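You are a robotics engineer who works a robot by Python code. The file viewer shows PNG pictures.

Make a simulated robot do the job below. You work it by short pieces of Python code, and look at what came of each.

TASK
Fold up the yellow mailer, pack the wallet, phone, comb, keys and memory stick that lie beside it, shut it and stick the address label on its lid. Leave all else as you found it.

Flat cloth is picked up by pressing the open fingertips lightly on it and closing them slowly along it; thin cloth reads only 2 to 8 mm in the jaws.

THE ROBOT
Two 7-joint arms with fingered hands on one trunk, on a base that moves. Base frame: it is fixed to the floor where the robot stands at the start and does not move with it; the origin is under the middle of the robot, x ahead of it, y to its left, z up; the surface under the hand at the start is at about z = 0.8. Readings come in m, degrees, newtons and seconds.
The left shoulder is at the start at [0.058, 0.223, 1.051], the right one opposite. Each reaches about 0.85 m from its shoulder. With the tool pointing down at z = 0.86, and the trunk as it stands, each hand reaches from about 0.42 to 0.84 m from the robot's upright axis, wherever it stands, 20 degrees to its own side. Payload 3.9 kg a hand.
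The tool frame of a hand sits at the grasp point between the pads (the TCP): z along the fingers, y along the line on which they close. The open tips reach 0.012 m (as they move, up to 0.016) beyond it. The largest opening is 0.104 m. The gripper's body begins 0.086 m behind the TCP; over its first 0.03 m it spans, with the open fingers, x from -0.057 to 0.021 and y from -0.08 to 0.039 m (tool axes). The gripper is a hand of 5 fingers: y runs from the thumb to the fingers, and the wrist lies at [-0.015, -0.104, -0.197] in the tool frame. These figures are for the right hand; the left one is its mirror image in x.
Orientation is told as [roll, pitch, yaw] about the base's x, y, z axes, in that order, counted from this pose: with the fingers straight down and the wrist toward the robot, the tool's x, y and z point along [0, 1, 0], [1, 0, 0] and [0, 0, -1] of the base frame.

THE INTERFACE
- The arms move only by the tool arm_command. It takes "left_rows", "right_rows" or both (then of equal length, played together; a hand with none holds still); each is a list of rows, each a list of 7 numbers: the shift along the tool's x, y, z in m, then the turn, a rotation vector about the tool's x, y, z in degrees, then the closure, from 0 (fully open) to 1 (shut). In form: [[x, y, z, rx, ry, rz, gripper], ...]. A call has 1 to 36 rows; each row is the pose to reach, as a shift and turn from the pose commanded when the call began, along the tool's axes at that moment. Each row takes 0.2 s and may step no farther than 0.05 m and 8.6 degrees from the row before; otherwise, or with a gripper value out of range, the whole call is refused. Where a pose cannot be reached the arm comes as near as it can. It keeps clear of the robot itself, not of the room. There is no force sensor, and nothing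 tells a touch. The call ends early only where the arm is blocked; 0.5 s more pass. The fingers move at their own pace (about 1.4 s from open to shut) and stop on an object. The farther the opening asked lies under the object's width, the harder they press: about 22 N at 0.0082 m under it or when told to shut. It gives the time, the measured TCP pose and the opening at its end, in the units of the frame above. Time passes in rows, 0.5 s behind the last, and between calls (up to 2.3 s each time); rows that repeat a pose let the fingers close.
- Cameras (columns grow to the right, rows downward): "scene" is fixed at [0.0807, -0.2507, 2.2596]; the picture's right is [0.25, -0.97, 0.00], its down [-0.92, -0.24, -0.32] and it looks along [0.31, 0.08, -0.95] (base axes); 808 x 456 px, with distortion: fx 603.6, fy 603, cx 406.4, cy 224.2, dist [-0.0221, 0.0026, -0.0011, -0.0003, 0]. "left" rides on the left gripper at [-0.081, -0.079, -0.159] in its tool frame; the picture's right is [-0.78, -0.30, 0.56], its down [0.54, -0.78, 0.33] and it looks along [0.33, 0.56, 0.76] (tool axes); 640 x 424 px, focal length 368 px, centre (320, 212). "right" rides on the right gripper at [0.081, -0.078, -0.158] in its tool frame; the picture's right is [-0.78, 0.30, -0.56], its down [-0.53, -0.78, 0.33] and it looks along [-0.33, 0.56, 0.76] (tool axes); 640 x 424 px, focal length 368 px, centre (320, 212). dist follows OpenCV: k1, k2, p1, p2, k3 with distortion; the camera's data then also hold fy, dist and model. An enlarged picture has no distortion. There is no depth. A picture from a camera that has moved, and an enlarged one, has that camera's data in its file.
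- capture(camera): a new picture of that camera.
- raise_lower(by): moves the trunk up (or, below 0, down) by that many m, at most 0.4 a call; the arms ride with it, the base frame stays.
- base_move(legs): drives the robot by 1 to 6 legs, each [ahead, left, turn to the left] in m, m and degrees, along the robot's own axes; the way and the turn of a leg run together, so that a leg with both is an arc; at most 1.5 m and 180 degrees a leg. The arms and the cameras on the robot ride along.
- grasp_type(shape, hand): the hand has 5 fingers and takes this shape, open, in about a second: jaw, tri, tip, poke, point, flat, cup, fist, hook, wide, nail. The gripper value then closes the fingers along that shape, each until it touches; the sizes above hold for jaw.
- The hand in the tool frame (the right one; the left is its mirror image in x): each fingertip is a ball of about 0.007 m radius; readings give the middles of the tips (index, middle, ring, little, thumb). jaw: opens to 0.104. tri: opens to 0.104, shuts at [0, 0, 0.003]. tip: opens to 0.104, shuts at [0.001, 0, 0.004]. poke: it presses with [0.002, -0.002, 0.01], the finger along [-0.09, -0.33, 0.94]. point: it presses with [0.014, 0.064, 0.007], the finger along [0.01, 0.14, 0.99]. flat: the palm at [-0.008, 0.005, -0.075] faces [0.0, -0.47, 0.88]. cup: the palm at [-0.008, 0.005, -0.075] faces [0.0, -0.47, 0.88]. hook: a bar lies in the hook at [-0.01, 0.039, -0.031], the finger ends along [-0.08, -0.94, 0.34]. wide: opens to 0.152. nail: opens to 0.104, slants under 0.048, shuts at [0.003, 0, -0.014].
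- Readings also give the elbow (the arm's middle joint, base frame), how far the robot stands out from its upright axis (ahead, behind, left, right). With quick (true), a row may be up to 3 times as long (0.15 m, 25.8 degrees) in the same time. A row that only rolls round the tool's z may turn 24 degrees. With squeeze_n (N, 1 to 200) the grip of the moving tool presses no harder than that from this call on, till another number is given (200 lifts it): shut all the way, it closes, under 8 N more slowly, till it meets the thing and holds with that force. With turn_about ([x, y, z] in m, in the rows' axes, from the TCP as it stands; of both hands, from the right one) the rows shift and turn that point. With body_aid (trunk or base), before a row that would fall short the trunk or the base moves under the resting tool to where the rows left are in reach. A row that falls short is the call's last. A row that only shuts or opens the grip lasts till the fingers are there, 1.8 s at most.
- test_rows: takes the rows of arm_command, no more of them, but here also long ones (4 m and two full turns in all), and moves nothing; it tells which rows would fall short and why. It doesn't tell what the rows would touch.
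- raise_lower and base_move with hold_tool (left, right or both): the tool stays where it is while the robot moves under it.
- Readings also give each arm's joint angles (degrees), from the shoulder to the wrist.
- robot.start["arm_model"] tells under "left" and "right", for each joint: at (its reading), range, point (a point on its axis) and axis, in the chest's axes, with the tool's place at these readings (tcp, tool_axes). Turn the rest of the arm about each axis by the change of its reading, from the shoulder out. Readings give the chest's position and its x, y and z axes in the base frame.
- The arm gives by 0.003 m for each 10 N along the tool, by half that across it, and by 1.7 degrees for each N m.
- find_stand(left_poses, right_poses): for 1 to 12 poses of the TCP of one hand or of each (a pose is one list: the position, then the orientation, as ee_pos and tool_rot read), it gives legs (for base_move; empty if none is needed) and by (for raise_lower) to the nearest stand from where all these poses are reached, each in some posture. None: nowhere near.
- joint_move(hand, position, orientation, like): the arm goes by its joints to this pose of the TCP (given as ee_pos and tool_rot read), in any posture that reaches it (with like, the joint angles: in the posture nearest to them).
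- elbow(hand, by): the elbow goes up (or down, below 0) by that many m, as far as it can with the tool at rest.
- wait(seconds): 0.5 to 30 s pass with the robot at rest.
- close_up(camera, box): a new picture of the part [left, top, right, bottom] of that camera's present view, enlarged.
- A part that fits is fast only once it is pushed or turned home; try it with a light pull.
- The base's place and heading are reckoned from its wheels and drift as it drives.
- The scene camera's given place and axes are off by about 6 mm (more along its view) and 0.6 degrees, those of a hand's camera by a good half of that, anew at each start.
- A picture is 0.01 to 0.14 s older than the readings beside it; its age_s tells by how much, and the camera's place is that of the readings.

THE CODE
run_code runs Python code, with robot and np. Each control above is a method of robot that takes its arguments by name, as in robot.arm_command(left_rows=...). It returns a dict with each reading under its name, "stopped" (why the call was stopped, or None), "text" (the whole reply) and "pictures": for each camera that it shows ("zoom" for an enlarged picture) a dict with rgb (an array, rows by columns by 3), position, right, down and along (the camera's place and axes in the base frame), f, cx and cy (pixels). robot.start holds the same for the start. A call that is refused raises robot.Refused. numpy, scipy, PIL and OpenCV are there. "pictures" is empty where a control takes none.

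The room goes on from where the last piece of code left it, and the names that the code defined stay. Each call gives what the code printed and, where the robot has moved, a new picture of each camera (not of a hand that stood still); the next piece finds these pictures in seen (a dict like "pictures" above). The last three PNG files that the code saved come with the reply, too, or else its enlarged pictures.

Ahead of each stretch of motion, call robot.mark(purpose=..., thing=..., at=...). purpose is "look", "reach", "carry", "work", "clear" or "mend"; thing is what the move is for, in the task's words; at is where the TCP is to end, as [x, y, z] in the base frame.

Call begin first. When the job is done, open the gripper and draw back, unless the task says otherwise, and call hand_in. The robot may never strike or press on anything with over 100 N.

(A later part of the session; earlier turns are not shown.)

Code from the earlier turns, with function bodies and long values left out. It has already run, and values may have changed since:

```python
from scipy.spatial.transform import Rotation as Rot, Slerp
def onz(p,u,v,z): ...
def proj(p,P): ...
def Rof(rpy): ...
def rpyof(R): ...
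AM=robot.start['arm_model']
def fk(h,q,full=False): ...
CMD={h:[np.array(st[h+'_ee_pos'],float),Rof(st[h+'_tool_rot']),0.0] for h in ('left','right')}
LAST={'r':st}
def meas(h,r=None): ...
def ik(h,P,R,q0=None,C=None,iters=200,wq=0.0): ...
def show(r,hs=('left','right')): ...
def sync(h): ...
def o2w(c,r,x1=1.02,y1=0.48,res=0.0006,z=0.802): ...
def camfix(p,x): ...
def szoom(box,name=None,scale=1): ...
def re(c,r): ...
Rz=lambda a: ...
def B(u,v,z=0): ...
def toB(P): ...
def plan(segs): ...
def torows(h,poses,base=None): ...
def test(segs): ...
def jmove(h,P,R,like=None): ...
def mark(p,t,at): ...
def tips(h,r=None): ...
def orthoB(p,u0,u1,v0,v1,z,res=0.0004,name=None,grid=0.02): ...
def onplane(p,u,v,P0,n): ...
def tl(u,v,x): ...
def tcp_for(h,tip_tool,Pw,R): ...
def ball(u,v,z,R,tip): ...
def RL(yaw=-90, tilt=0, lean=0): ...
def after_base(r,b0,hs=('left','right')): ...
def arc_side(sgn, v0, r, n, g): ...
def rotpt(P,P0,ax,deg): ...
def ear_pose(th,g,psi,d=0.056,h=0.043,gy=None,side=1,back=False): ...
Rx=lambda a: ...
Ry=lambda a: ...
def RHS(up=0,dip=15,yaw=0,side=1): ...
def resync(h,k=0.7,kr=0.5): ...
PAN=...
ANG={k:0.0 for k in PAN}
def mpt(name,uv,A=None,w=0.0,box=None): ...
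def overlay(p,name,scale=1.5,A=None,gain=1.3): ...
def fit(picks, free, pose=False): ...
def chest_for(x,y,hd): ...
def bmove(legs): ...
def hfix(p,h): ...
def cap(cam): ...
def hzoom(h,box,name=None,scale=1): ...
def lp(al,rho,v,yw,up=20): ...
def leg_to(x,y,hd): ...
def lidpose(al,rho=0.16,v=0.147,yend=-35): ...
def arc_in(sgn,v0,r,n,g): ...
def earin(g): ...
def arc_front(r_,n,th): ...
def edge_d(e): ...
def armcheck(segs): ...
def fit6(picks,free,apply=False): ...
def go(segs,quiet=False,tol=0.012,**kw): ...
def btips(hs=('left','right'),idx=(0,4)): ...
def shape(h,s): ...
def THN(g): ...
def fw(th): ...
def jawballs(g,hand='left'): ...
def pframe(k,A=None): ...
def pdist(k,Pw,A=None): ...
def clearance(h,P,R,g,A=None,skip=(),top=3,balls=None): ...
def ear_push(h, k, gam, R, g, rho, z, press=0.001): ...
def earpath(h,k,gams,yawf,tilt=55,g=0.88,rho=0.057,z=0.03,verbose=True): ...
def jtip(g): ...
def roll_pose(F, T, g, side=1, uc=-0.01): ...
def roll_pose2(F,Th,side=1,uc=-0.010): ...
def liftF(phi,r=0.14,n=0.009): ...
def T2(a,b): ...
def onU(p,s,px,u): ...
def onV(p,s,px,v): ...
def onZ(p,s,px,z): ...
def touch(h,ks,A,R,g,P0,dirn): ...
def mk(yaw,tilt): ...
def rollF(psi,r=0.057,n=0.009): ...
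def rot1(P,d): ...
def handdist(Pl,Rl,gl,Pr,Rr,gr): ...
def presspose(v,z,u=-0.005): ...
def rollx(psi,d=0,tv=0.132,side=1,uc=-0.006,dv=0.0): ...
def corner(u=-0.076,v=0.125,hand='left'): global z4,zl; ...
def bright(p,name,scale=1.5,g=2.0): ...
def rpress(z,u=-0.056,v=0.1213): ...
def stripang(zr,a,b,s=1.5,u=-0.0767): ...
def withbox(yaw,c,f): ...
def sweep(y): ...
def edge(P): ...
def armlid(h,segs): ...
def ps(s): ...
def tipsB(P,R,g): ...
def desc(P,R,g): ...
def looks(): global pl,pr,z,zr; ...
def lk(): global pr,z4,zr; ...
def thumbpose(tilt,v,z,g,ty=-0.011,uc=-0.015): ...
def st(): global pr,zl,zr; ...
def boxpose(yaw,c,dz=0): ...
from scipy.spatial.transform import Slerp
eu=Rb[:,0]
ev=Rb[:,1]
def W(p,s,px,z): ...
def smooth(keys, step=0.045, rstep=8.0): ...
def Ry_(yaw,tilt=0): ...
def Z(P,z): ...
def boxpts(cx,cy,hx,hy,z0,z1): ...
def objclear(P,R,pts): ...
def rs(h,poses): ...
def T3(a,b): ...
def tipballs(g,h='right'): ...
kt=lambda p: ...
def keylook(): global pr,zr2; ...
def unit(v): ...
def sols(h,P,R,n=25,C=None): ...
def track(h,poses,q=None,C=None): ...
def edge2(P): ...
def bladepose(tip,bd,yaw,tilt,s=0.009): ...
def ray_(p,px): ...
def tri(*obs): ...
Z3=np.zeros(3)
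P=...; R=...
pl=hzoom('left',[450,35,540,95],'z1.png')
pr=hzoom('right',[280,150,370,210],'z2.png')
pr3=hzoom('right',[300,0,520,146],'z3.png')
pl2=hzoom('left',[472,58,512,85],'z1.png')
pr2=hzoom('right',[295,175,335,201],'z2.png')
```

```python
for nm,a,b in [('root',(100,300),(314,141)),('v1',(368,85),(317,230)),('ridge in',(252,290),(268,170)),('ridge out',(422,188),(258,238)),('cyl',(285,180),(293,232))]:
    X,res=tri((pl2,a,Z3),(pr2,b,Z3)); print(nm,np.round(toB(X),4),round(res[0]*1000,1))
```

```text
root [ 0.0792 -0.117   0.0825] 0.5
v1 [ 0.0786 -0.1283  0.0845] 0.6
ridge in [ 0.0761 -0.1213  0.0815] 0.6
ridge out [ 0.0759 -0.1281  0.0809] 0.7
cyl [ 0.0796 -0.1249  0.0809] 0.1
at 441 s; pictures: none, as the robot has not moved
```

```python
FT=np.array([0,.882,.471]); NT=np.array([0,-.471,.882]); PALM=np.array([-0.008,0.005,-0.075])
def flatR(n,f):
    n=unit(n); f=unit(f-n*(f@n)); x=np.cross(f,n)
    return np.c_[x,0.882*f-0.471*n,0.471*f+0.882*n]
TIPF=np.array([[0.0116,0.0960,-0.0240],[-0.0106,0.1040,-0.0175],[-0.0313,0.0960,-0.0225],[-0.0527,0.0735,-0.032],[0.0473,0.0528,-0.0449]])
def mir(h,p):
    p=np.array(p,float).copy()
    if h=='left': p[...,0]*=-1
    return p
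def flatballs(h):
    P=[];Rr=[];N=[]
    base=[(0.009,0.018),(-0.010,0.022),(-0.028,0.018),(-0.044,0.010),(0.022,-0.035)]
    for i,tp in enumerate(TIPF):
        b=PALM+FT*base[i][1]-NT*0.010; b[0]=base[i][0]
        for k,a in enumerate(np.linspace(0,1,8)):
            P.append(tp*(1-a)+b*a); Rr.append((0.0073 if i<4 else 0.0085)+a*(0.003 if i<4 else 0.008)); N.append('f%d_%d'%(i,k))
    for x in (-0.04,-0.018,0.004):
        for ff in (0.0,-0.035,-0.07):
            b=PALM+FT*ff-NT*0.02; b[0]=x; P.append(b);Rr.append(0.02);N.append('b')
    P+= [np.array([-0.015,-0.104,-0.197]),np.array([0.081,-0.082,-0.168])];Rr+=[0.045,0.022];N+=['w','cam']
    return mir(h,np.array(P)),np.array(Rr),N
def bv(u,v,z): return u*eu+v*ev+np.array([0,0,z])
def padpt(h,i=1,s=0.02):
    return mir(h,TIPF[i]-FT*s+NT*(0.0075-0.1*s))
def lidpt(phi,h,d):  # box u,z of a point h up the lid, d toward its inner side
    a=np.radians(phi); return 0.082-h*np.sin(a)-d*np.cos(a), 0.0785+h*np.cos(a)-d*np.sin(a)
def tuckpt(phi,psi,dep,out=0.0):
    b=np.radians(psi); return lidpt(phi,0.156+dep*np.cos(b)+out*np.sin(b),dep*np.sin(b)-out*np.cos(b))
def tuckpose(phi,psi,wedge,yaw,v,s=0.022):
    w=np.radians(wedge); n=bv(-np.sin(w),0,-np.cos(w)); f0=bv(np.cos(w),0,-np.sin(w))
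    f=f0*np.cos(np.radians(yaw))+ev*np.sin(np.radians(yaw))
    R=flatR(n,f); u,z=tuckpt(phi,psi,0.0735,0.0015)
    return B(u,v,z)-R@padpt('right',1,s),R,0.0
def clappose(h,phi,th,beta,gam,hh=0.10,s=0.022,dep=0.0715):
    sg_=1 if h=='left' else -1
    b=np.radians(beta); n=bv(-np.sin(b),-sg_*np.cos(b),0); f0=bv(np.cos(b),-sg_*np.sin(b),0)
    f=f0*np.cos(np.radians(gam))-np.array([0,0,1])*np.sin(np.radians(gam))
    R=flatR(n,f); t=np.radians(th)
    u,z=lidpt(phi,hh,dep*np.sin(t)-0.0015*np.cos(t)); v=sg_*(0.114+dep*np.cos(t)+0.0015*np.sin(t))
    return B(u,v,z)-R@padpt(h,1,s),R,0.0
np.set_printoptions(precision=3,suppress=True)
def qn(h): return np.array(LAST['r'][h+'_joint angles'],float)
for yaw in (20,35,50):
    ps=[tuckpose(*a,yaw,-0.02) for a in [(1,0,20),(14,5,15),(14,30,0),(14,60,0),(14,100,0)]]
    q=qn('right')
    for P,R,g in ps:
        o=ik('right',P,R,q); q=o[0]; print(yaw,P,np.round(q),round(o[1]*1000,1),round(o[2],1),'elb',o[3][3])
for gam in (35,50):
  for h in ('left','right'):
    q=qn(h)
    for a in [(0,0),(5,45),(5,90),(30,90),(56,90)]:
        P,R,g=clappose(h,*a,10,gam)
        o=ik(h,P,R,q); q=o[0]; print(h,gam,a,P,np.round(q),round(o[1]*1000,1),round(o[2],1),'elb',o[3][3])
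```

```text
Traceback (most recent call last):
  File "code265", line 47, in <module>
    o=ik('right',P,R,q); q=o[0]; print(yaw,P,np.round(q),round(o[1]*1000,1),round(o[2],1),'elb',o[3][3])
                                                                            ~~~~~^^^^^^^^
TypeError: type numpy.ndarray doesn't define __round__ method
at 441 s; pictures: none, as the robot has not moved
```

```python
o=ik('right',P,R,qn('right')); print([np.shape(x) for x in o]); print(o)
```

```text
[(7,), (), (7, 3)]
(array([ 128.38 ,   12.935, -108.288,  102.083,   73.941,  -59.804,   90.673]), np.float64(4.0533312873357864e-05), array([[ 0.164, -0.234,  1.139],
       [ 0.176, -0.302,  1.139],
       [ 0.258, -0.309,  1.193],
       [ 0.452, -0.307,  1.317],
       [ 0.469, -0.211,  1.303],
       [ 0.47 , -0.012,  1.251],
       [ 0.506,  0.006,  1.214]]))
at 441 s; pictures: none, as the robot has not moved
```

```python
def marg(h,q):
    rg=np.array(AM[h]['range']); return round(float(np.min(np.minimum(q-rg[:,0],rg[:,1]-q))))
for yaw in (20,35,50):
    ps=[tuckpose(*a,yaw,-0.02) for a in [(1,0,20),(14,5,15),(14,30,0),(14,60,0),(14,100,0)]]
    q=qn('right')
    for P,R,g in ps:
        o=ik('right',P,R,q); q=o[0]; print(yaw,P,np.round(q),round(o[1]*1000,1),marg('right',q),'elb',o[2][3])
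for gam in (35,50):
  for h in ('left','right'):
    q=qn(h)
    for a in [(0,0),(5,45),(5,90),(30,90),(56,90)]:
        P,R,g=clappose(h,*a,10,gam)
        o=ik(h,P,R,q); q=o[0]; print(h,gam,a,P,np.round(q),round(o[1]*1000,1),marg(h,q),'elb',o[2][3])
```

```text
20 [0.583 0.07  1.076] [ 128.   13. -108.  102.   74.  -60.   91.] 0.0 36 elb [ 0.452 -0.307  1.317]
20 [0.528 0.068 1.062] [ 131.   11. -109.  115.   65.  -65.  106.] 0.0 29 elb [ 0.441 -0.296  1.333]
20 [0.514 0.067 1.028] [ 130.    2. -115.  124.   45.  -78.  125.] 0.0 20 elb [ 0.44  -0.248  1.327]
20 [0.494 0.066 0.995] [ 127.   -2. -117.  126.   42.  -83.  131.] 0.0 18 elb [ 0.445 -0.223  1.31 ]
20 [0.496 0.066 0.945] [ 121.   -6. -123.  124.   36.  -85.  136.] 0.0 17 elb [ 0.457 -0.201  1.277]
35 [0.588 0.055 1.075] [ 130.   21. -115.  106.   76.  -40.   79.] 0.1 32 elb [ 0.446 -0.355  1.318]
35 [0.534 0.052 1.06 ] [ 132.   21. -114.  119.   59.  -47.   98.] 0.0 25 elb [ 0.441 -0.353  1.326]
35 [0.52  0.052 1.028] [ 126.   16. -116.  129.   32.  -64.  114.] 0.0 15 elb [ 0.46  -0.324  1.303]
35 [0.5   0.051 0.995] [ 122.   13. -118.  132.   26.  -71.  119.] 0.0 12 elb [ 0.471 -0.304  1.284]
35 [0.502 0.051 0.945] [ 115.   10. -123.  130.   17.  -74.  122.] 0.1 14 elb [ 0.487 -0.288  1.246]
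50 [0.597 0.041 1.072] [ 134.   24. -127.  103.  100.  -16.   47.] 0.0 20 elb [ 0.435 -0.376  1.328]
50 [0.543 0.039 1.058] [ 134.   27. -123.  118.   57.  -24.   87.] 0.0 24 elb [ 0.433 -0.391  1.323]
50 [0.529 0.039 1.028] [ 121.   29. -115.  128.   26.  -45.   98.] 0.0 16 elb [ 0.465 -0.396  1.265]
50 [0.509 0.038 0.995] [ 115.   28. -115.  131.   19.  -51.  101.] 0.0 13 elb [ 0.477 -0.389  1.239]
50 [0.511 0.038 0.945] [ 106.   27. -118.  130.    8.  -53.  102.] 0.0 14 elb [ 0.49  -0.383  1.195]
left 35 (0, 0) [0.604 0.237 1.025] [ 68.  68. -60.  99. 107. -42.  77.] 0.0 45 elb [0.168 0.453 1.087]
left 35 (5, 45) [0.545 0.215 1.021] [ 64.  78. -61. 114. 104. -36.  83.] 0.0 30 elb [0.118 0.463 1.105]
left 35 (5, 90) [0.525 0.164 1.019] [ 65.  77. -64. 123.  89. -34. 101.] 0.2 21 elb [0.122 0.462 1.104]
left 35 (30, 90) [0.493 0.162 0.976] [ 59.  82. -67. 128.  83. -25. 102.] 0.2 16 elb [0.094 0.464 1.109]
left 35 (56, 90) [0.482 0.162 0.922] [ 53.  81. -72. 126.  75. -17. 103.] 0.1 18 elb [0.093 0.463 1.099]
right 35 (0, 0) [ 0.615 -0.033  1.025] [ 128.   35. -145.  120.  162.   28.   64.] 47.6 2 elb [ 0.442 -0.437  1.277]
right 35 (5, 45) [ 0.555 -0.015  1.021] [ 126.   34. -145.  131.  162.   42.   62.] 58.1 2 elb [ 0.449 -0.427  1.272]
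right 35 (5, 90) [0.531 0.034 1.019] [ 127.   22. -145.  129.  162.   45.   71.] 68.4 2 elb [ 0.459 -0.366  1.292]
right 35 (30, 90) [0.499 0.033 0.976] [ 125.   13. -145.  134.  162.   57.   76.] 65.1 2 elb [ 0.476 -0.35   1.264]
right 35 (56, 90) [0.488 0.032 0.922] [ 117.    7. -145.  133.  162.   67.   76.] 63.8 2 elb [ 0.492 -0.311  1.228]
left 50 (0, 0) [0.616 0.235 1.035] [ 77.  61. -60.  90. 103. -63.  87.] 0.0 52 elb [0.216 0.44  1.095]
left 50 (5, 45) [0.558 0.213 1.031] [ 73.  70. -60. 106. 102. -59.  94.] 0.0 38 elb [0.166 0.456 1.102]
left 50 (5, 90) [0.538 0.162 1.029] [ 74.  69. -62. 116.  95. -56. 106.] 0.0 28 elb [0.17  0.455 1.101]
left 50 (30, 90) [0.506 0.161 0.986] [ 67.  75. -64. 122.  92. -48. 106.] 0.1 22 elb [0.136 0.461 1.1  ]
left 50 (56, 90) [0.495 0.16  0.932] [ 61.  76. -68. 123.  87. -40. 105.] 0.0 21 elb [0.126 0.46  1.091]
right 50 (0, 0) [ 0.628 -0.03   1.035] [ 126.   39. -124.  115.   70.  -32.  170.] 0.0 2 elb [ 0.438 -0.45   1.271]
right 50 (5, 45) [ 0.568 -0.012  1.031] [ 97.  44. -88. 126.  59. -60. 170.] 0.0 2 elb [ 0.461 -0.465  1.152]
right 50 (5, 90) [0.543 0.037 1.029] [ 82.  32. -73. 125.  51. -76. 170.] 0.2 2 elb [ 0.484 -0.404  1.086]
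right 50 (30, 90) [0.512 0.035 0.986] [ 69.  30. -70. 130.  40. -82. 170.] 0.0 2 elb [ 0.468 -0.397  1.023]
right 50 (56, 90) [0.501 0.035 0.932] [ 61.  30. -74. 130.  30. -78. 170.] 0.0 2 elb [ 0.449 -0.404  0.987]
at 441 s; pictures: none, as the robot has not moved
```

```python
def seq(h,ps,C,q):
    out=[]
    for P,R,g in ps:
        o=ik(h,P,R,q,C); q=o[0]; out.append((round(o[1]*1000,1),marg(h,q)))
    return out,q,o[2][3]
Rlab=Ry_(11,55); Plab=np.array([0.49,-0.412,0.888])
for st in [(0.08,0.0,2.5),(0.08,0.04,2.5),(0.08,0.08,2.5),(0.05,0.05,2.5),(0.11,0.06,2.5),(0.07,0.02,10.4),(0.08,0.08,-5)]:
    C=chest_for(*st); print('STAND',st)
    o,q,e=seq('right',[tuckpose(*a,25,-0.02) for a in [(1,0,20),(14,5,15),(14,60,0),(14,100,0)]],C,qn('right')); print('  tuck',o,np.round(q),e)
    for gam in (35,45):
        o,q2,e=seq('right',[clappose('right',*a,10,gam) for a in [(0,0),(5,45),(5,90),(30,90),(56,90)]],C,q); print('  R',gam,o,np.round(q2),e)
    o,q3,e=seq('left',[clappose('left',*a,10,40) for a in [(0,0),(5,45),(5,90),(30,90),(56,90)]],C,qn('left')); print('  L',o,np.round(q3),e)
    o,q4,e=seq('right',[(B(-0.05,-0.02,0.15),Ry_(10,30),0),(Plab,Rlab,0),(B(-0.05,-0.02,0.09),Ry_(3,55),0)],C,q2); print('  lab',o,np.round(q4),e)
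```

```text
STAND (0.08, 0.0, 2.5)
  tuck [(np.float64(0.0), 32), (np.float64(0.0), 25), (np.float64(0.0), 10), (np.float64(0.2), 12)] [ 115.   14. -125.  132.   16.  -74.  121.] [ 0.424 -0.271  1.244]
  R 35 [(np.float64(0.0), 14), (np.float64(0.0), 3), (np.float64(0.0), 2), (np.float64(0.0), 2), (np.float64(0.0), 2)] [ 64.  45. -87. 134.  13. -56. 170.] [ 0.34  -0.427  1.018]
  R 45 [(np.float64(0.1), 29), (np.float64(0.1), 13), (np.float64(0.0), 2), (np.float64(0.1), 2), (np.float64(0.0), 2)] [ 76.  44. -90. 131.  32. -56. 170.] [ 0.364 -0.421  1.061]
  L [(np.float64(0.1), 36), (np.float64(0.0), 22), (np.float64(0.0), 15), (np.float64(0.0), 9), (np.float64(0.0), 10)] [ 51.  75. -68. 134.  44. -33. 141.] [0.168 0.542 1.074]
  lab [(np.float64(0.0), 23), (np.float64(0.0), 5), (np.float64(0.0), 4)] [  70.    6. -112.  109.  -28. -111.  103.] [ 0.415 -0.221  1.   ]
STAND (0.08, 0.04, 2.5)
  tuck [(np.float64(0.1), 31), (np.float64(0.0), 21), (np.float64(0.0), 6), (np.float64(0.0), 8)] [ 112.   25. -124.  136.   12.  -73.  116.] [ 0.415 -0.287  1.224]
  R 35 [(np.float64(0.1), 23), (np.float64(0.0), 10), (np.float64(0.0), 2), (np.float64(0.0), 2), (np.float64(0.0), 2)] [ 66.  54. -89. 136.  13. -49. 170.] [ 0.313 -0.423  1.041]
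  R 45 [(np.float64(0.1), 34), (np.float64(0.2), 21), (np.float64(0.0), 6), (np.float64(0.0), 2), (np.float64(0.0), 2)] [ 81.  52. -97. 133.  33. -48. 170.] [ 0.339 -0.415  1.09 ]
  L [(np.float64(0.0), 33), (np.float64(0.0), 19), (np.float64(0.0), 13), (np.float64(0.0), 8), (np.float64(0.0), 9)] [ 50.  67. -66. 135.  37. -42. 147.] [0.198 0.566 1.043]
  lab [(np.float64(0.1), 17), (np.float64(9.6), 2), (np.float64(0.0), 29)] [ 35.  17. -79. 115. -56. -85.  77.] [ 0.292 -0.246  0.869]
STAND (0.08, 0.08, 2.5)
  tuck [(np.float64(0.0), 31), (np.float64(0.0), 18), (np.float64(1.3), 2), (np.float64(0.0), 4)] [ 109.   36. -123.  140.    8.  -69.  108.] [ 0.393 -0.307  1.199]
  R 35 [(np.float64(0.0), 29), (np.float64(0.1), 15), (np.float64(0.0), 5), (np.float64(0.1), 2), (np.float64(0.1), 2)] [ 69.  63. -92. 137.  13. -41. 170.] [ 0.282 -0.413  1.067]
  R 45 [(np.float64(0.0), 35), (np.float64(0.1), 21), (np.float64(0.0), 14), (np.float64(0.0), 5), (np.float64(0.1), 2)] [  91.   60. -107.  134.   33.  -40.  170.] [ 0.311 -0.403  1.124]
  L [(np.float64(0.0), 31), (np.float64(0.0), 17), (np.float64(0.0), 13), (np.float64(0.0), 7), (np.float64(0.0), 8)] [ 50.  58. -66. 136.  32. -50. 151.] [0.23  0.582 1.014]
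  lab [(np.float64(0.0), 12), (np.float64(28.5), 2), (np.float64(0.0), 23)] [ 42.  25. -86. 121. -52. -90.  83.] [ 0.313 -0.25   0.9  ]
STAND (0.05, 0.05, 2.5)
  tuck [(np.float64(0.2), 28), (np.float64(0.0), 26), (np.float64(0.0), 10), (np.float64(0.0), 12)] [ 112.   29. -124.  132.   11.  -66.  113.] [ 0.378 -0.298  1.22 ]
  R 35 [(np.float64(0.0), 31), (np.float64(0.1), 16), (np.float64(0.0), 3), (np.float64(0.1), 2), (np.float64(0.0), 2)] [ 72.  55. -92. 131.  16. -43. 170.] [ 0.288 -0.416  1.061]
  R 45 [(np.float64(0.1), 34), (np.float64(0.0), 27), (np.float64(0.1), 11), (np.float64(0.0), 2), (np.float64(0.0), 2)] [  90.   52. -104.  128.   36.  -41.  170.] [ 0.314 -0.405  1.119]
  L [(np.float64(0.0), 39), (np.float64(0.0), 25), (np.float64(0.0), 19), (np.float64(0.1), 13), (np.float64(0.0), 14)] [ 52.  62. -66. 130.  40. -43. 144.] [0.192 0.562 1.03 ]
  lab [(np.float64(0.0), 20), (np.float64(14.4), 2), (np.float64(0.0), 25)] [ 48.  20. -87. 113. -47. -90.  86.] [ 0.312 -0.251  0.914]
STAND (0.11, 0.06, 2.5)
  tuck [(np.float64(0.0), 29), (np.float64(0.2), 14), (np.float64(16.6), 2), (np.float64(6.3), 2)] [ 100.   33. -114.  142.   10.  -79.  103.] [ 0.439 -0.308  1.161]
  R 35 [(np.float64(0.1), 22), (np.float64(0.0), 9), (np.float64(0.0), 5), (np.float64(8.3), 2), (np.float64(0.1), 2)] [ 61.  59. -87. 142.  10. -49. 170.] [ 0.315 -0.423  1.041]
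  R 45 [(np.float64(0.0), 27), (np.float64(0.0), 14), (np.float64(0.0), 10), (np.float64(0.0), 4), (np.float64(0.0), 2)] [ 79.  58. -96. 140.  30. -49. 170.] [ 0.343 -0.416  1.087]
  L [(np.float64(0.0), 25), (np.float64(0.0), 12), (np.float64(0.0), 7), (np.float64(3.0), 2), (np.float64(0.0), 3)] [ 43.  64. -62. 141.  30. -48. 151.] [0.225 0.58  1.023]
  lab [(np.float64(0.0), 10), (np.float64(18.9), 2), (np.float64(0.0), 23)] [ 28.  19. -77. 121. -61. -84.  74.] [ 0.286 -0.242  0.854]
STAND (0.07, 0.02, 10.4)
  tuck [(np.float64(0.0), 32), (np.float64(0.1), 19), (np.float64(0.0), 4), (np.float64(0.0), 6)] [ 112.   28. -126.  138.   13.  -78.  117.] [ 0.443 -0.279  1.222]
  R 35 [(np.float64(0.0), 17), (np.float64(0.0), 5), (np.float64(0.0), 2), (np.float64(0.1), 2), (np.float64(0.0), 2)] [ 55.  58. -79. 139.  11. -54. 170.] [ 0.335 -0.426  1.024]
  R 45 [(np.float64(0.0), 29), (np.float64(0.0), 16), (np.float64(0.1), 2), (np.float64(0.0), 2), (np.float64(0.0), 2)] [ 71.  57. -86. 136.  30. -55. 170.] [ 0.361 -0.42   1.066]
  L [(np.float64(0.0), 44), (np.float64(0.0), 29), (np.float64(0.0), 22), (np.float64(0.1), 16), (np.float64(0.2), 17)] [ 54.  58. -66. 127.  49. -41. 133.] [0.159 0.538 1.023]
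  lab [(np.float64(0.0), 16), (np.float64(3.2), 2), (np.float64(0.0), 12)] [  51.   20.  -93.  116.  -47. -103.   87.] [ 0.38  -0.243  0.924]
STAND (0.08, 0.08, -5)
  tuck [(np.float64(0.0), 29), (np.float64(0.0), 24), (np.float64(0.0), 7), (np.float64(0.0), 9)] [ 110.   28. -123.  135.    9.  -64.  110.] [ 0.365 -0.304  1.213]
  R 35 [(np.float64(0.1), 30), (np.float64(0.0), 21), (np.float64(0.0), 8), (np.float64(0.0), 2), (np.float64(0.0), 2)] [  78.   53. -100.  131.   16.  -38.  170.] [ 0.27  -0.408  1.076]
  R 45 [(np.float64(0.1), 35), (np.float64(0.0), 27), (np.float64(0.0), 15), (np.float64(0.0), 6), (np.float64(0.1), 2)] [  95.   49. -111.  129.   36.  -35.  170.] [ 0.297 -0.395  1.139]
  L [(np.float64(0.1), 25), (np.float64(0.0), 12), (np.float64(0.0), 7), (np.float64(3.2), 2), (np.float64(0.0), 3)] [ 43.  68. -62. 141.  26. -49. 159.] [0.251 0.59  1.037]
  lab [(np.float64(0.0), 17), (np.float64(26.8), 2), (np.float64(0.0), 28)] [ 17.  12. -60. 116. -61. -60.  66.] [ 0.167 -0.197  0.825]
at 441 s; pictures: none, as the robot has not moved
```

```python
def seq(h,ps,C,q):
    out=[]
    for P,R,g in ps:
        o=ik(h,P,R,q,C); q=o[0]; out.append((int(o[1]*1000),marg(h,q)))
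    return out,q,o[2][3]
for st in [(0.0,0.03,2.5),(0.0,0.08,2.5),(-0.04,0.05,2.5),(-0.04,0.10,2.5),(-0.02,0.0,10.4)]:
    C=chest_for(*st); print('STAND',st)
    o,q,e=seq('right',[tuckpose(*a,20,-0.02) for a in [(1,0,20),(14,5,15),(14,60,0),(14,100,0)]],C,qn('right')); print('  tuck',o,np.round(q),e)
    for gam in (40,50):
        o,q2,e=seq('right',[clappose('right',*a,10,gam) for a in [(0,0),(5,45),(5,90),(30,90),(56,90)]],C,qn('right')*0+np.array([75,65,-65,95,100,-50,75])); print('  R',gam,o,np.round(q2),e)
    o,q3,e=seq('left',[clappose('left',*a,10,45) for a in [(0,0),(5,45),(5,90),(30,90),(56,90)]],C,qn('left')); print('  L',o,np.round(q3),e)
    for yw in (11,40):
        o,q4,e=seq('right',[(B(-0.05,-0.02,0.15),Ry_(10,30),0),(Plab,Ry_(yw,55),0),(B(-0.05,-0.02,0.09),Ry_(yw-8,55),0)],C,q2); print('  lab',yw,o,np.round(q4),e)
```

```text
STAND (0.0, 0.03, 2.5)
  tuck [(0, 26), (0, 22), (0, 21), (0, 19)] [ 116.   18. -128.  121.   17.  -63.  120.] [ 0.338 -0.263  1.248]
  R 40 [(0, 50), (0, 35), (0, 30), (0, 24), (0, 22)] [ 65.  46. -77. 119.  37. -46. 150.] [ 0.259 -0.403  1.028]
  R 50 [(0, 59), (0, 43), (0, 35), (0, 28), (0, 26)] [ 74.  44. -80. 114.  55. -50. 146.] [ 0.281 -0.394  1.058]
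  L [(0, 57), (0, 40), (0, 34), (0, 27), (0, 26)] [ 60.  58. -67. 118.  59. -44. 130.] [0.169 0.533 1.042]
  lab 11 [(0, 32), (5, 2), (0, 15)] [  80.   11. -117.  103.  -20. -100.  114.] [ 0.353 -0.218  1.051]
  lab 40 [(0, 32), (104, 2), (0, 24)] [  86.   26. -123.  107.  -39.  -66.  127.] [ 0.34  -0.305  1.086]
STAND (0.0, 0.08, 2.5)
  tuck [(0, 26), (0, 22), (0, 16), (0, 18)] [ 113.   31. -126.  126.   13.  -61.  113.] [ 0.322 -0.279  1.224]
  R 40 [(0, 51), (0, 36), (0, 30), (0, 24), (0, 24)] [ 64.  55. -75. 120.  43. -40. 144.] [ 0.227 -0.388  1.043]
  R 50 [(0, 58), (0, 43), (0, 37), (0, 29), (0, 28)] [ 73.  53. -78. 116.  61. -47. 138.] [ 0.249 -0.378  1.065]
  L [(0, 54), (0, 38), (0, 33), (0, 26), (0, 26)] [ 60.  50. -67. 118.  51. -50. 138.] [0.2   0.555 1.021]
  lab 11 [(0, 26), (28, 2), (0, 16)] [  82.   18. -120.  109.  -22.  -99.  117.] [ 0.349 -0.212  1.063]
  lab 40 [(0, 26), (129, 2), (81, 2)] [-64. 145.  32. 121. -40. -56. 146.] [ 0.306 -0.306  1.227]
STAND (-0.04, 0.05, 2.5)
  tuck [(0, 23), (0, 16), (0, 20), (0, 19)] [ 115.   22. -128.  115.   15.  -55.  116.] [ 0.294 -0.266  1.24 ]
  R 40 [(0, 62), (0, 45), (0, 39), (0, 33), (0, 30)] [ 67.  47. -77. 111.  45. -41. 142.] [ 0.222 -0.386  1.038]
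  R 50 [(0, 58), (0, 53), (0, 44), (0, 38), (0, 36)] [ 75.  45. -79. 106.  63. -47. 136.] [ 0.242 -0.374  1.063]
  L [(0, 58), (0, 49), (0, 43), (0, 35), (0, 35)] [ 63.  51. -67. 109.  60. -46. 128.] [0.163 0.527 1.031]
  lab 11 [(0, 37), (16, 2), (0, 37)] [ 38.  14. -64.  99. -50. -66.  79.] [ 0.189 -0.222  0.878]
  lab 40 [(0, 37), (115, 2), (0, 22)] [  88.   27. -125.  101.  -41.  -60.  133.] [ 0.299 -0.291  1.098]
STAND (-0.04, 0.1, 2.5)
  tuck [(0, 24), (0, 17), (0, 22), (0, 21)] [ 112.   34. -126.  119.   12.  -53.  109.] [ 0.274 -0.277  1.217]
  R 40 [(0, 63), (0, 46), (0, 39), (0, 32), (0, 32)] [ 67.  55. -76. 112.  53. -36. 134.] [ 0.193 -0.366  1.05 ]
  R 50 [(0, 56), (0, 53), (0, 46), (0, 39), (0, 37)] [ 74.  52. -77. 107.  69. -45. 127.] [ 0.214 -0.354  1.068]
  L [(0, 58), (0, 48), (0, 43), (0, 35), (0, 35)] [ 63.  43. -67. 109.  52. -50. 135.] [0.19  0.547 1.016]
  lab 11 [(0, 32), (37, 2), (0, 39)] [ 31.  19. -55. 105. -50. -59.  75.] [ 0.158 -0.203  0.865]
  lab 40 [(0, 32), (137, 2), (0, 20)] [  90.   35. -127.  104.  -47.  -58.  138.] [ 0.282 -0.279  1.108]
STAND (-0.02, 0.0, 10.4)
  tuck [(0, 25), (0, 22), (0, 20), (0, 18)] [ 117.   21. -129.  120.   19.  -66.  121.] [ 0.353 -0.262  1.248]
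  R 40 [(0, 48), (0, 34), (0, 25), (0, 19), (0, 15)] [ 64.  50. -75. 120.  33. -48. 157.] [ 0.284 -0.412  1.033]
  R 50 [(0, 54), (0, 41), (0, 30), (0, 23), (0, 20)] [ 73.  49. -79. 115.  51. -51. 152.] [ 0.303 -0.402  1.062]
  L [(0, 55), (0, 55), (0, 47), (0, 40), (0, 39)] [ 64.  48. -67. 105.  70. -45. 115.] [0.13  0.491 1.028]
  lab 11 [(0, 32), (0, 5), (0, 13)] [  79.   14. -114.  101.  -19. -102.  113.] [ 0.362 -0.218  1.047]
  lab 40 [(0, 32), (89, 2), (97, 2)] [-64. 145.  35. 120. -31. -56. 141.] [ 0.336 -0.34   1.228]
at 441 s; pictures: none, as the robot has not moved
```

```python
leg=leg_to(-0.005,0.025,5.0); print(leg)
mark('reach','mailer lid flaps',B(0.0,0.0,0.2))
r=bmove([leg])
show(LAST['r'])
print(LAST['r']['robot x, y, heading'])
s=szoom([170,70,450,228],'z2.png')
```

```text
[-0.09730379170191432, 0.13041327432600744, -5.4]
left [0.476 0.183 0.926] [0.3, 0.0, -2.7] gap 0.0481 err mm [-1.   1.5  0. ] deg [ 0.3 -0.   0.1] q [85.8, 41.7, -82.8, 115.8, 51.4, -79.5, 67.7]
right [ 0.477 -0.151  0.99 ] [0.0, -15.1, 79.7] gap 0.0 err mm [ 2.6 -2.6 -0.3] deg [ 0.1 -0.  -0. ] q [103.9, 67.5, -99.8, 100.6, 134.9, -53.0, -56.7]
[-0.004  0.031  4.9  ] [-0.0137, 0.0237, 1.1403]
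left [0.476 0.183 0.926] [0.3, 0.0, -2.7] gap 0.0481 err mm [-1.   1.5  0. ] deg [ 0.3 -0.   0.1] q [85.8, 41.7, -82.8, 115.8, 51.4, -79.5, 67.7]
right [ 0.477 -0.151  0.99 ] [0.0, -15.1, 79.7] gap 0.0 err mm [ 2.6 -2.6 -0.3] deg [ 0.1 -0.  -0. ] q [103.9, 67.5, -99.8, 100.6, 134.9, -53.0, -56.7]
[-0.0041, 0.0309, 4.9]
at 443 s; pictures: scene, right, left, z2.png
```

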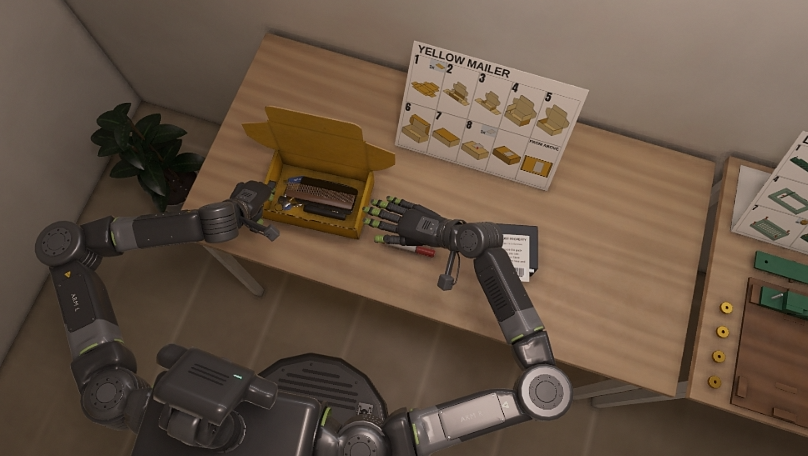

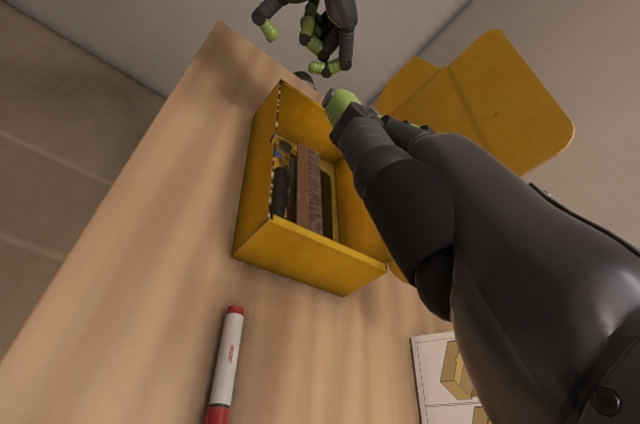

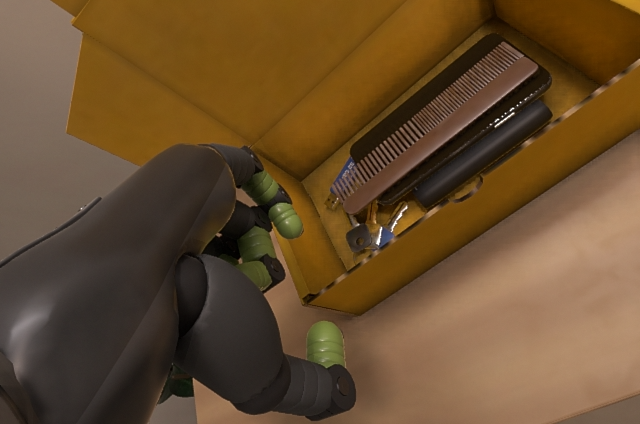

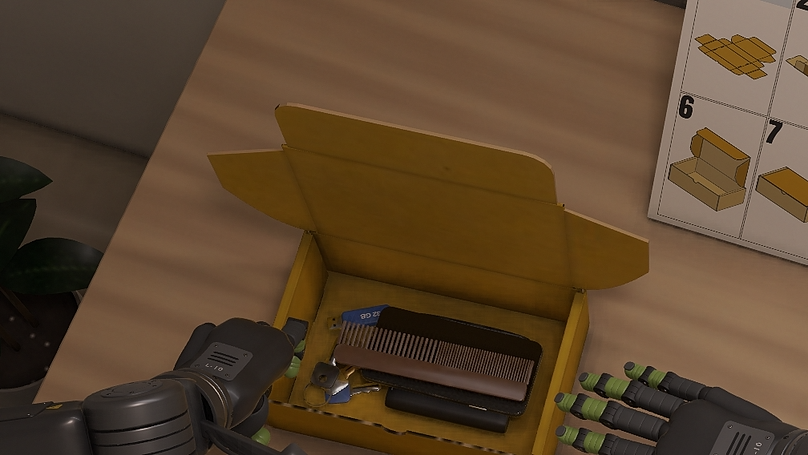

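```python
pr=hzoom('right',[200,0,640,320],'z0.png'); pl=cap('left')
overlay(pr,'z1.png',1.5); overlay(pl,'z2.png',1.5)
print(LAST['r']['right_fingertips'])
T=tips('right')
for i,px in enumerate([(563,433),(562,401),(587,381),(631,370)]):
    X=W(s,1,px,T[i][2]); print(i,np.round(T[i],4),np.round((T[i]-X)*1000,1))
```

```text
[[0.0116, 0.0945, -0.0224], [-0.0113, 0.1062, -0.0189], [-0.0335, 0.0981, -0.0243], [-0.0542, 0.0726, -0.0329], [0.0399, 0.0564, -0.0472]]
0 [ 0.481 -0.065  1.036] [0.3 1.7 0. ]
1 [ 0.505 -0.057  1.036] [0.3 1.6 0. ]
2 [ 0.526 -0.07   1.039] [1.  2.9 0. ]
3 [ 0.541 -0.1    1.04 ] [-0.4  2.8 -0. ]
at 443 s; pictures: z0.png, z1.png, z2.png
```

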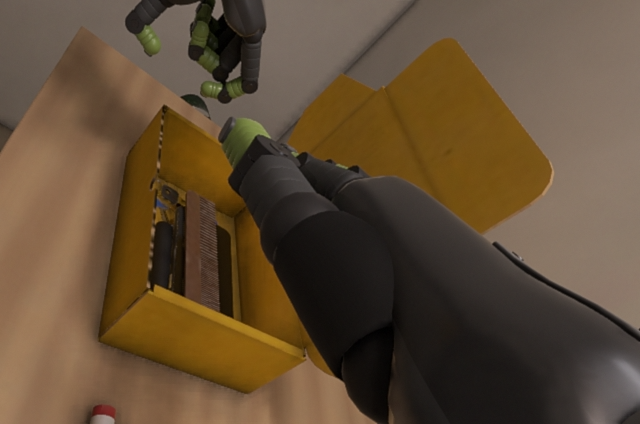

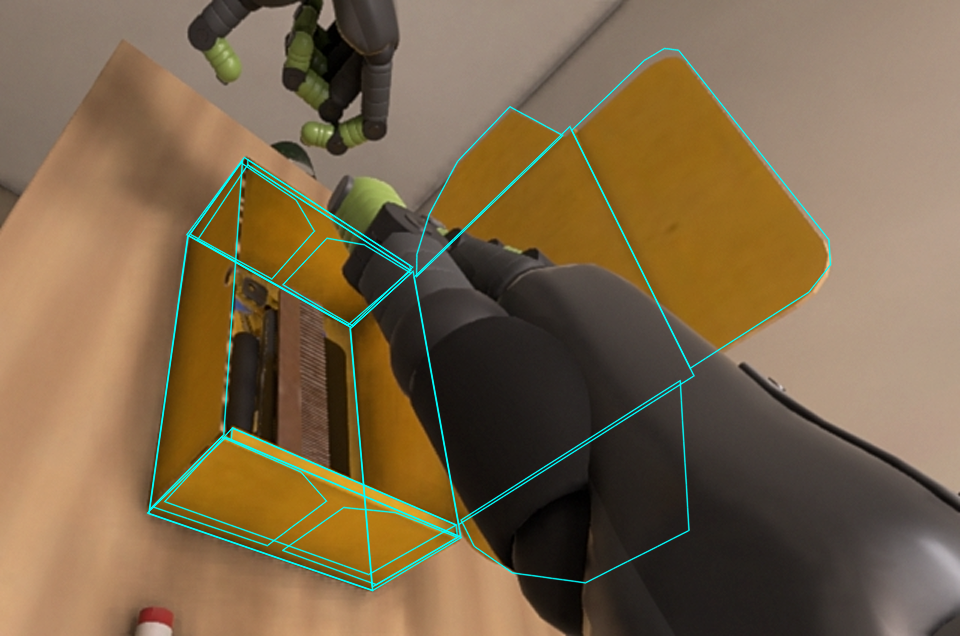

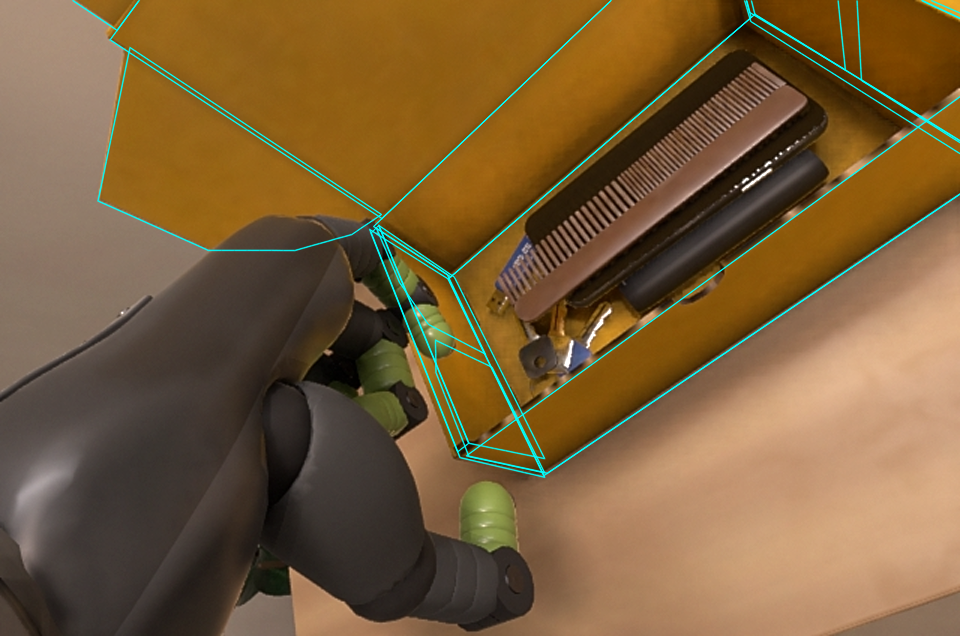

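```python
TIPF=np.array([[0.0116,0.0955,-0.0235],[-0.0113,0.1062,-0.0189],[-0.0335,0.0981,-0.0243],[-0.0542,0.0726,-0.0329],[0.043,0.055,-0.046]])
def fclear(h,P,R,A=None,skip=(),top=2):
    Pb,Rr,N=flatballs(h); Wp=P+Pb@R.T; out=[]
    for k in PAN:
        if k in skip or k in('base','eFL','eBL','eFR','eBR'): continue
        d=pdist(k,Wp,A)-Rr-0.0015; i=int(np.argmin(d)); out.append((round(float(d[i])*1000,1),k,N[i]))
    return sorted(out)[:top]
def fdist(Pl,Rl,Pr,Rr_):
    a,ra,na=flatballs('left'); b,rb,nb=flatballs('right')
    D=np.linalg.norm((Pl+a@Rl.T)[:,None]-(Pr+b@Rr_.T)[None],axis=2)-ra[:,None]-rb[None]
    i,j=np.unravel_index(np.argmin(D),D.shape); return round(float(D[i,j])*1000),na[i],nb[j]
ANG['flL']=2
YT,VT,ST=10,-0.04,0.028
P0,R0t,_=tuckpose(1,0,20,YT,VT,ST)
c=CMD['right']
kr=[(c[0],c[1],0.0),(np.array([0.485,-0.075,1.06]),Ry_(50,12),0.0),(P0+bv(-0.045,-0.02,0.038),Ry_(20,9),0.0),(P0+bv(0.008,0,0.020),R0t,0.0),(P0+bv(0.014,0,0.001),R0t,0.0)]
pr_=smooth(kr)
for P,R,g in pr_: print(np.round(P,3),fclear('right',P,R))
PL0,RL0,_=clappose('left',0,0,12,45,0.098,0.026)
c=CMD['left']
from scipy.spatial.transform import Slerp, Rotation as Rot
def slerp(Ra,Rb_,a): return Slerp([0,1],Rot.from_matrix([Ra,Rb_]))(a).as_matrix()
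PLw=PL0+bv(0.006,0.035,0)
kl=[(c[0],c[1],0.0),(np.array([0.50,0.25,0.985]),slerp(c[1],RL0,0.55),0.0),(PLw,RL0,0.0)]
pl_=smooth(kl)
for P,R,g in pl_: print(np.round(P,3),fclear('left',P,R))
print(len(pr_),len(pl_),rpyof(R0t),rpyof(RL0), fdist(pl_[-1][0],pl_[-1][1],pr_[-1][0],pr_[-1][1]))
```

```text
Traceback (most recent call last):
  File "code272", line 18, in <module>
    for P,R,g in pr_: print(np.round(P,3),fclear('right',P,R))
                                          ~~~~~~^^^^^^^^^^^^^
  File "code272", line 6, in fclear
    d=pdist(k,Wp,A)-Rr-0.0015; i=int(np.argmin(d)); out.append((round(float(d[i])*1000,1),k,N[i]))
      ~~~~~~~~~~~~~^~~
ValueError: setting an array element with a sequence. The requested array has an inhomogeneous shape after 2 dimensions. The detected shape was (3, 51) + inhomogeneous part.
at 443 s; pictures: none, as the robot has not moved
```

```python
o=pdist('lid',np.array([B(0.05,0,0.15),B(0.0,0.2,0.15)])); print(o)
def fclear(h,P,R,A=None,skip=(),top=2):
    Pb,Rr,N=flatballs(h); Wp=P+Pb@R.T; out=[]
    for k in PAN:
        if k in skip or k in('base','eFL','eBL','eFR','eBR'): continue
        d=pdist(k,Wp,A)[0]-Rr-0.0015; i=int(np.argmin(d)); out.append((round(float(d[i])*1000,1),k,N[i]))
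    return sorted(out)[:top]
for P,R,g in pr_: print(np.round(P,3),fclear('right',P,R))
PL0,RL0,_=clappose('left',0,0,12,45,0.098,0.026)
c=CMD['left']
from scipy.spatial.transform import Slerp
def slerp(Ra,Rb_,a): return Slerp([0,1],Rot.from_matrix([Ra,Rb_]))(a).as_matrix()
PLw=PL0+bv(0.006,0.035,0)
kl=[(c[0],c[1],0.0),(np.array([0.50,0.25,0.985]),slerp(c[1],RL0,0.55),0.0),(PLw,RL0,0.0)]
pl_=smooth(kl)
for P,R,g in pl_: print(np.round(P,3),fclear('left',P,R))
print(len(pr_),len(pl_),rpyof(R0t),rpyof(RL0), fdist(pl_[-1][0],pl_[-1][1],pr_[-1][0],pr_[-1][1]))
```

```text
(array([0.03 , 0.115]), array([[ 0.232, -0.   ],
       [ 0.232,  0.2  ]]), array([0.031, 0.081]))
[ 0.475 -0.134  1.009] [(122.2, 'flR', 'f3_0'), (129.7, 'tuck', 'f2_0')]
[ 0.477 -0.116  1.027] [(115.1, 'tuck', 'f2_0'), (119.5, 'lid', 'f2_0')]
[ 0.481 -0.097  1.044] [(100.3, 'tuck', 'f2_0'), (111.7, 'lid', 'f2_0')]
[ 0.485 -0.076  1.06 ] [(86.9, 'tuck', 'f2_0'), (107.2, 'lid', 'f2_0')]
[ 0.492 -0.049  1.075] [(72.5, 'tuck', 'f2_0'), (105.4, 'lid', 'f2_0')]
[ 0.504 -0.018  1.092] [(57.8, 'tuck', 'f2_0'), (105.5, 'lid', 'f1_0')]
[0.52  0.013 1.105] [(44.8, 'tuck', 'f1_0'), (103.8, 'lid', 'f1_0')]
[0.539 0.039 1.11 ] [(30.6, 'tuck', 'f1_0'), (100.4, 'lid', 'f1_0')]
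[0.577 0.058 1.102] [(19.3, 'tuck', 'f0_0'), (90.4, 'lid', 'f1_0')]
[0.599 0.063 1.074] [(-0.6, 'tuck', 'f3_1'), (66.8, 'lid', 'f3_0')]
[0.478 0.197 0.937] [(57.5, 'inL', 'f1_0'), (57.5, 'stL', 'f1_0')]
[0.48  0.21  0.946] [(59.3, 'flL', 'f1_0'), (61.9, 'outL', 'f1_0')]
[0.483 0.223 0.956] [(56.3, 'flL', 'f1_0'), (66.4, 'lid', 'f0_0')]
[0.488 0.234 0.966] [(53.2, 'flL', 'f1_0'), (69.1, 'lid', 'f0_0')]
[0.493 0.243 0.975] [(50.4, 'flL', 'f1_0'), (74.7, 'lid', 'f0_0')]
[0.5   0.25  0.985] [(48.1, 'flL', 'f0_0'), (81.1, 'lid', 'f0_0')]
[0.511 0.255 0.994] [(40.9, 'flL', 'f0_0'), (84.7, 'lid', 'f4_0')]
[0.53  0.261 1.003] [(29.6, 'flL', 'f0_0'), (82.6, 'lid', 'f4_0')]
[0.555 0.265 1.012] [(20.1, 'flL', 'f0_0'), (82.7, 'lid', 'f4_0')]
[0.585 0.268 1.02 ] [(23.7, 'flL', 'f0_0'), (87.5, 'lid', 'f4_0')]
[0.617 0.27  1.029] [(32.1, 'flL', 'f2_0'), (97.6, 'lid', 'f4_0')]
10 11 [ 3.442 -8.368 11.361] [-64.777  38.59   27.515] (216, 'f4_3', 'f4_0')
at 443 s; pictures: none, as the robot has not moved
```

```python
YT,VT,ST=3,-0.045,0.025
P0,R0t,_=tuckpose(1,0,22,YT,VT,ST)
c=CMD['right']
kr=[(c[0],c[1],0.0),(np.array([0.485,-0.075,1.06]),Ry_(46,12),0.0),(P0+bv(-0.045,-0.02,0.038),Ry_(14,9),0.0),(P0+bv(0.002,0,0.022),R0t,0.0),(P0+bv(0.008,0,0.008),R0t,0.0)]
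pr_=smooth(kr)
for P,R,g in pr_[-4:]: print(np.round(P,3),fclear('right',P,R))
def both(pl,pr):
    n=max(len(pl),len(pr)); pl=list(pl)+[pl[-1]]*(n-len(pl)); pr=list(pr)+[pr[-1]]*(n-len(pr))
    return [{'l':a,'r':b,'n':1,'v':0.05,'w':8.55} for a,b in zip(pl,pr)]
sg=both(pl_,pr_)
later=[{'r':tuckpose(*a,YT,VT,ST),'n':2} for a in [(7,2.5,20),(14,5,15),(14,30,-5),(14,60,-12),(14,100,-15)]]
test(sg+later)
```

```text
[0.512 0.003 1.104] [(50.6, 'tuck', 'f1_0'), (106.5, 'lid', 'f1_0')]
[0.529 0.032 1.113] [(38.8, 'tuck', 'f1_0'), (105.9, 'lid', 'f1_0')]
[0.559 0.055 1.11 ] [(22.0, 'tuck', 'f1_0'), (95.4, 'lid', 'f1_0')]
[0.59  0.065 1.084] [(2.6, 'tuck', 'f3_0'), (73.0, 'lid', 'f0_0')]
22 rows: every row is in reach
left fingertips at the last pose, as now bent (base frame): [[0.633, 0.294, 1.017], [0.597, 0.314, 1.042], [0.582, 0.323, 1.036], [0.572, 0.329, 1.031], [0.591, 0.272, 1.055]]
right fingertips at the last pose, as now bent (base frame): [[0.57, 0.077, 1.011], [0.582, 0.055, 1.018], [0.575, 0.032, 1.016], [0.553, 0.009, 1.006], [0.523, 0.1, 1.004]]
at 443 s; pictures: scene
```

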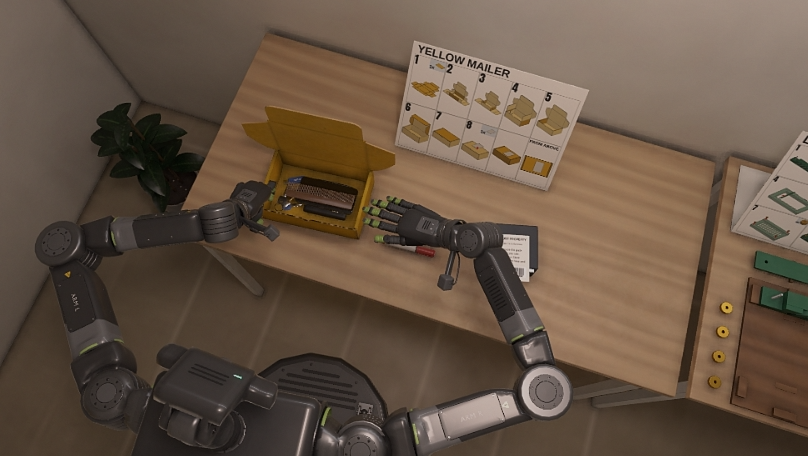

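```python
pr_=pr_[:-1]+[(P0+bv(-0.002,0,0.023),R0t,0.0),(P0+bv(0.007,0,0.009),R0t,0.0)]
for a,b in zip(pr_[-3:-1],pr_[-2:]):
    print([fclear('right',a[0]*(1-k)+b[0]*k,b[1],top=1) for k in (0,.33,.66,1)])
sg=both(pl_,pr_)
mark('reach','mailer lid tuck flap',P0)
shape('left','flat')
r=go(sg)
print(r['left_fingertips']); print(r['right_fingertips'])
btips(idx=(0,1,2,3,4))
```

```text
[[(19.1, 'tuck', 'f1_0')], [(17.1, 'tuck', 'f1_0')], [(16.0, 'tuck', 'f0_0')], [(14.9, 'tuck', 'f0_0')]]
[[(14.9, 'tuck', 'f0_0')], [(12.7, 'tuck', 'f0_0')], [(8.5, 'tuck', 'f3_0')], [(3.5, 'tuck', 'f3_0')]]
left [0.613 0.273 1.032] [-64.5, 38.6, 27.7] gap 0.0 err mm [-3.1  2.7  2.9] deg [0.2 0.1 0. ] q [77.9, 47.6, -60.6, 77.7, 95.4, -58.3, 87.1]
right [0.592 0.061 1.086] [1.2, -6.3, 5.3] gap 0.0 err mm [ 2.5 -4.   0.2] deg [ 0.1 -0.2  0.2] q [126.0, 15.3, -112.4, 84.1, 81.0, -62.9, 73.5]
[[-0.0117, 0.0951, -0.0249], [0.0103, 0.1057, -0.0182], [0.0318, 0.0985, -0.0237], [0.0549, 0.0757, -0.0365], [-0.0408, 0.0575, -0.0468]]
[[0.0116, 0.0945, -0.0224], [-0.0113, 0.1062, -0.0189], [-0.0335, 0.0981, -0.0243], [-0.0542, 0.0726, -0.0329], [0.0399, 0.0564, -0.0472]]
left [array([0.113, 0.223, 0.186]), array([0.106, 0.224, 0.162]), array([0.085, 0.23 , 0.153]), array([0.051, 0.237, 0.155]), array([0.103, 0.227, 0.238])]
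right [array([ 0.101, -0.025,  0.316]), array([ 0.114, -0.048,  0.313]), array([ 0.106, -0.07 ,  0.317]), array([ 0.081, -0.092,  0.322]), array([0.059, 0.001, 0.337])]
at 448 s; pictures: scene, right, left
```

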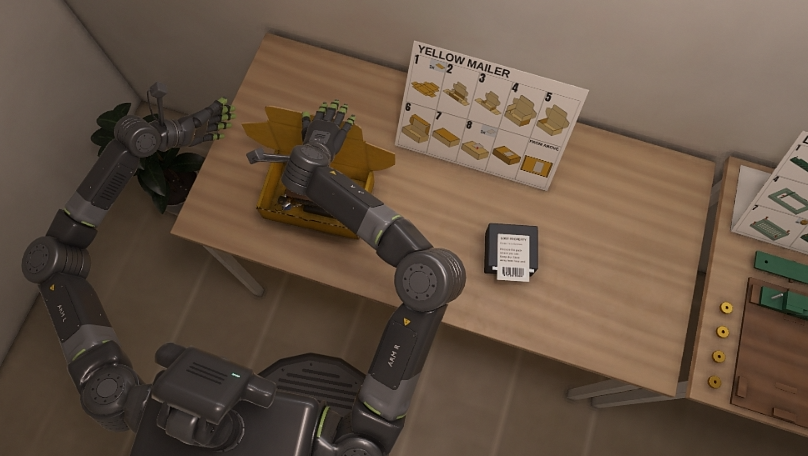

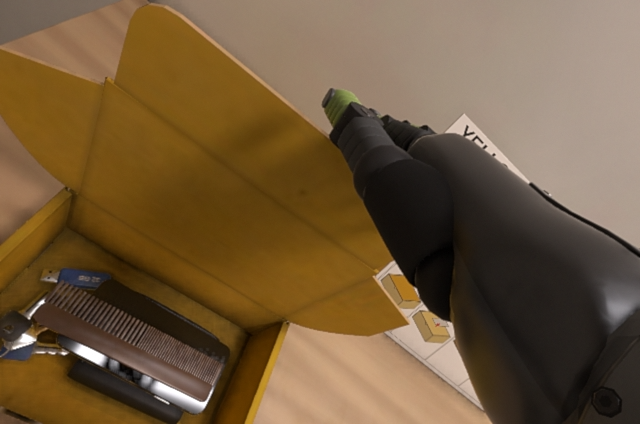

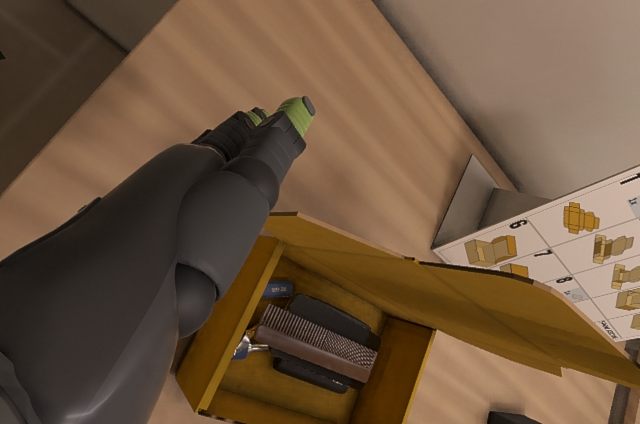

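```python
Pe,Re,_=tuckpose(14,100,-15,YT,VT,ST)
mark('work','mailer lid tuck flap',Pe)
ps=[tuckpose(*a,YT,VT,ST) for a in [(3,1,22),(7,2.5,20),(11,4.5,17),(14,8,13)]]
r=go([{'r':p_,'n':1} for p_ in ps])
btips(hs=('right',),idx=(0,1,2,3))
A=dict(ANG); A.update(lid=15,tuck=8)
overlay(cap('right'),'z1.png',1.3,A); overlay(cap('left'),'z2.png',1.3,A)
```

```text
right [0.528 0.058 1.056] [0.9, -15.5, 5.2] gap 0.0 err mm [ 1.2 -4.1  1.1] deg [ 0.2 -0.4  0.1] q [129.3, 18.4, -116.2, 107.7, 62.6, -65.7, 99.6]
right [array([ 0.032, -0.025,  0.303]), array([ 0.044, -0.048,  0.299]), array([ 0.036, -0.071,  0.302]), array([ 0.01 , -0.093,  0.303])]
at 449 s; pictures: scene, right, z1.png, z2.png
```

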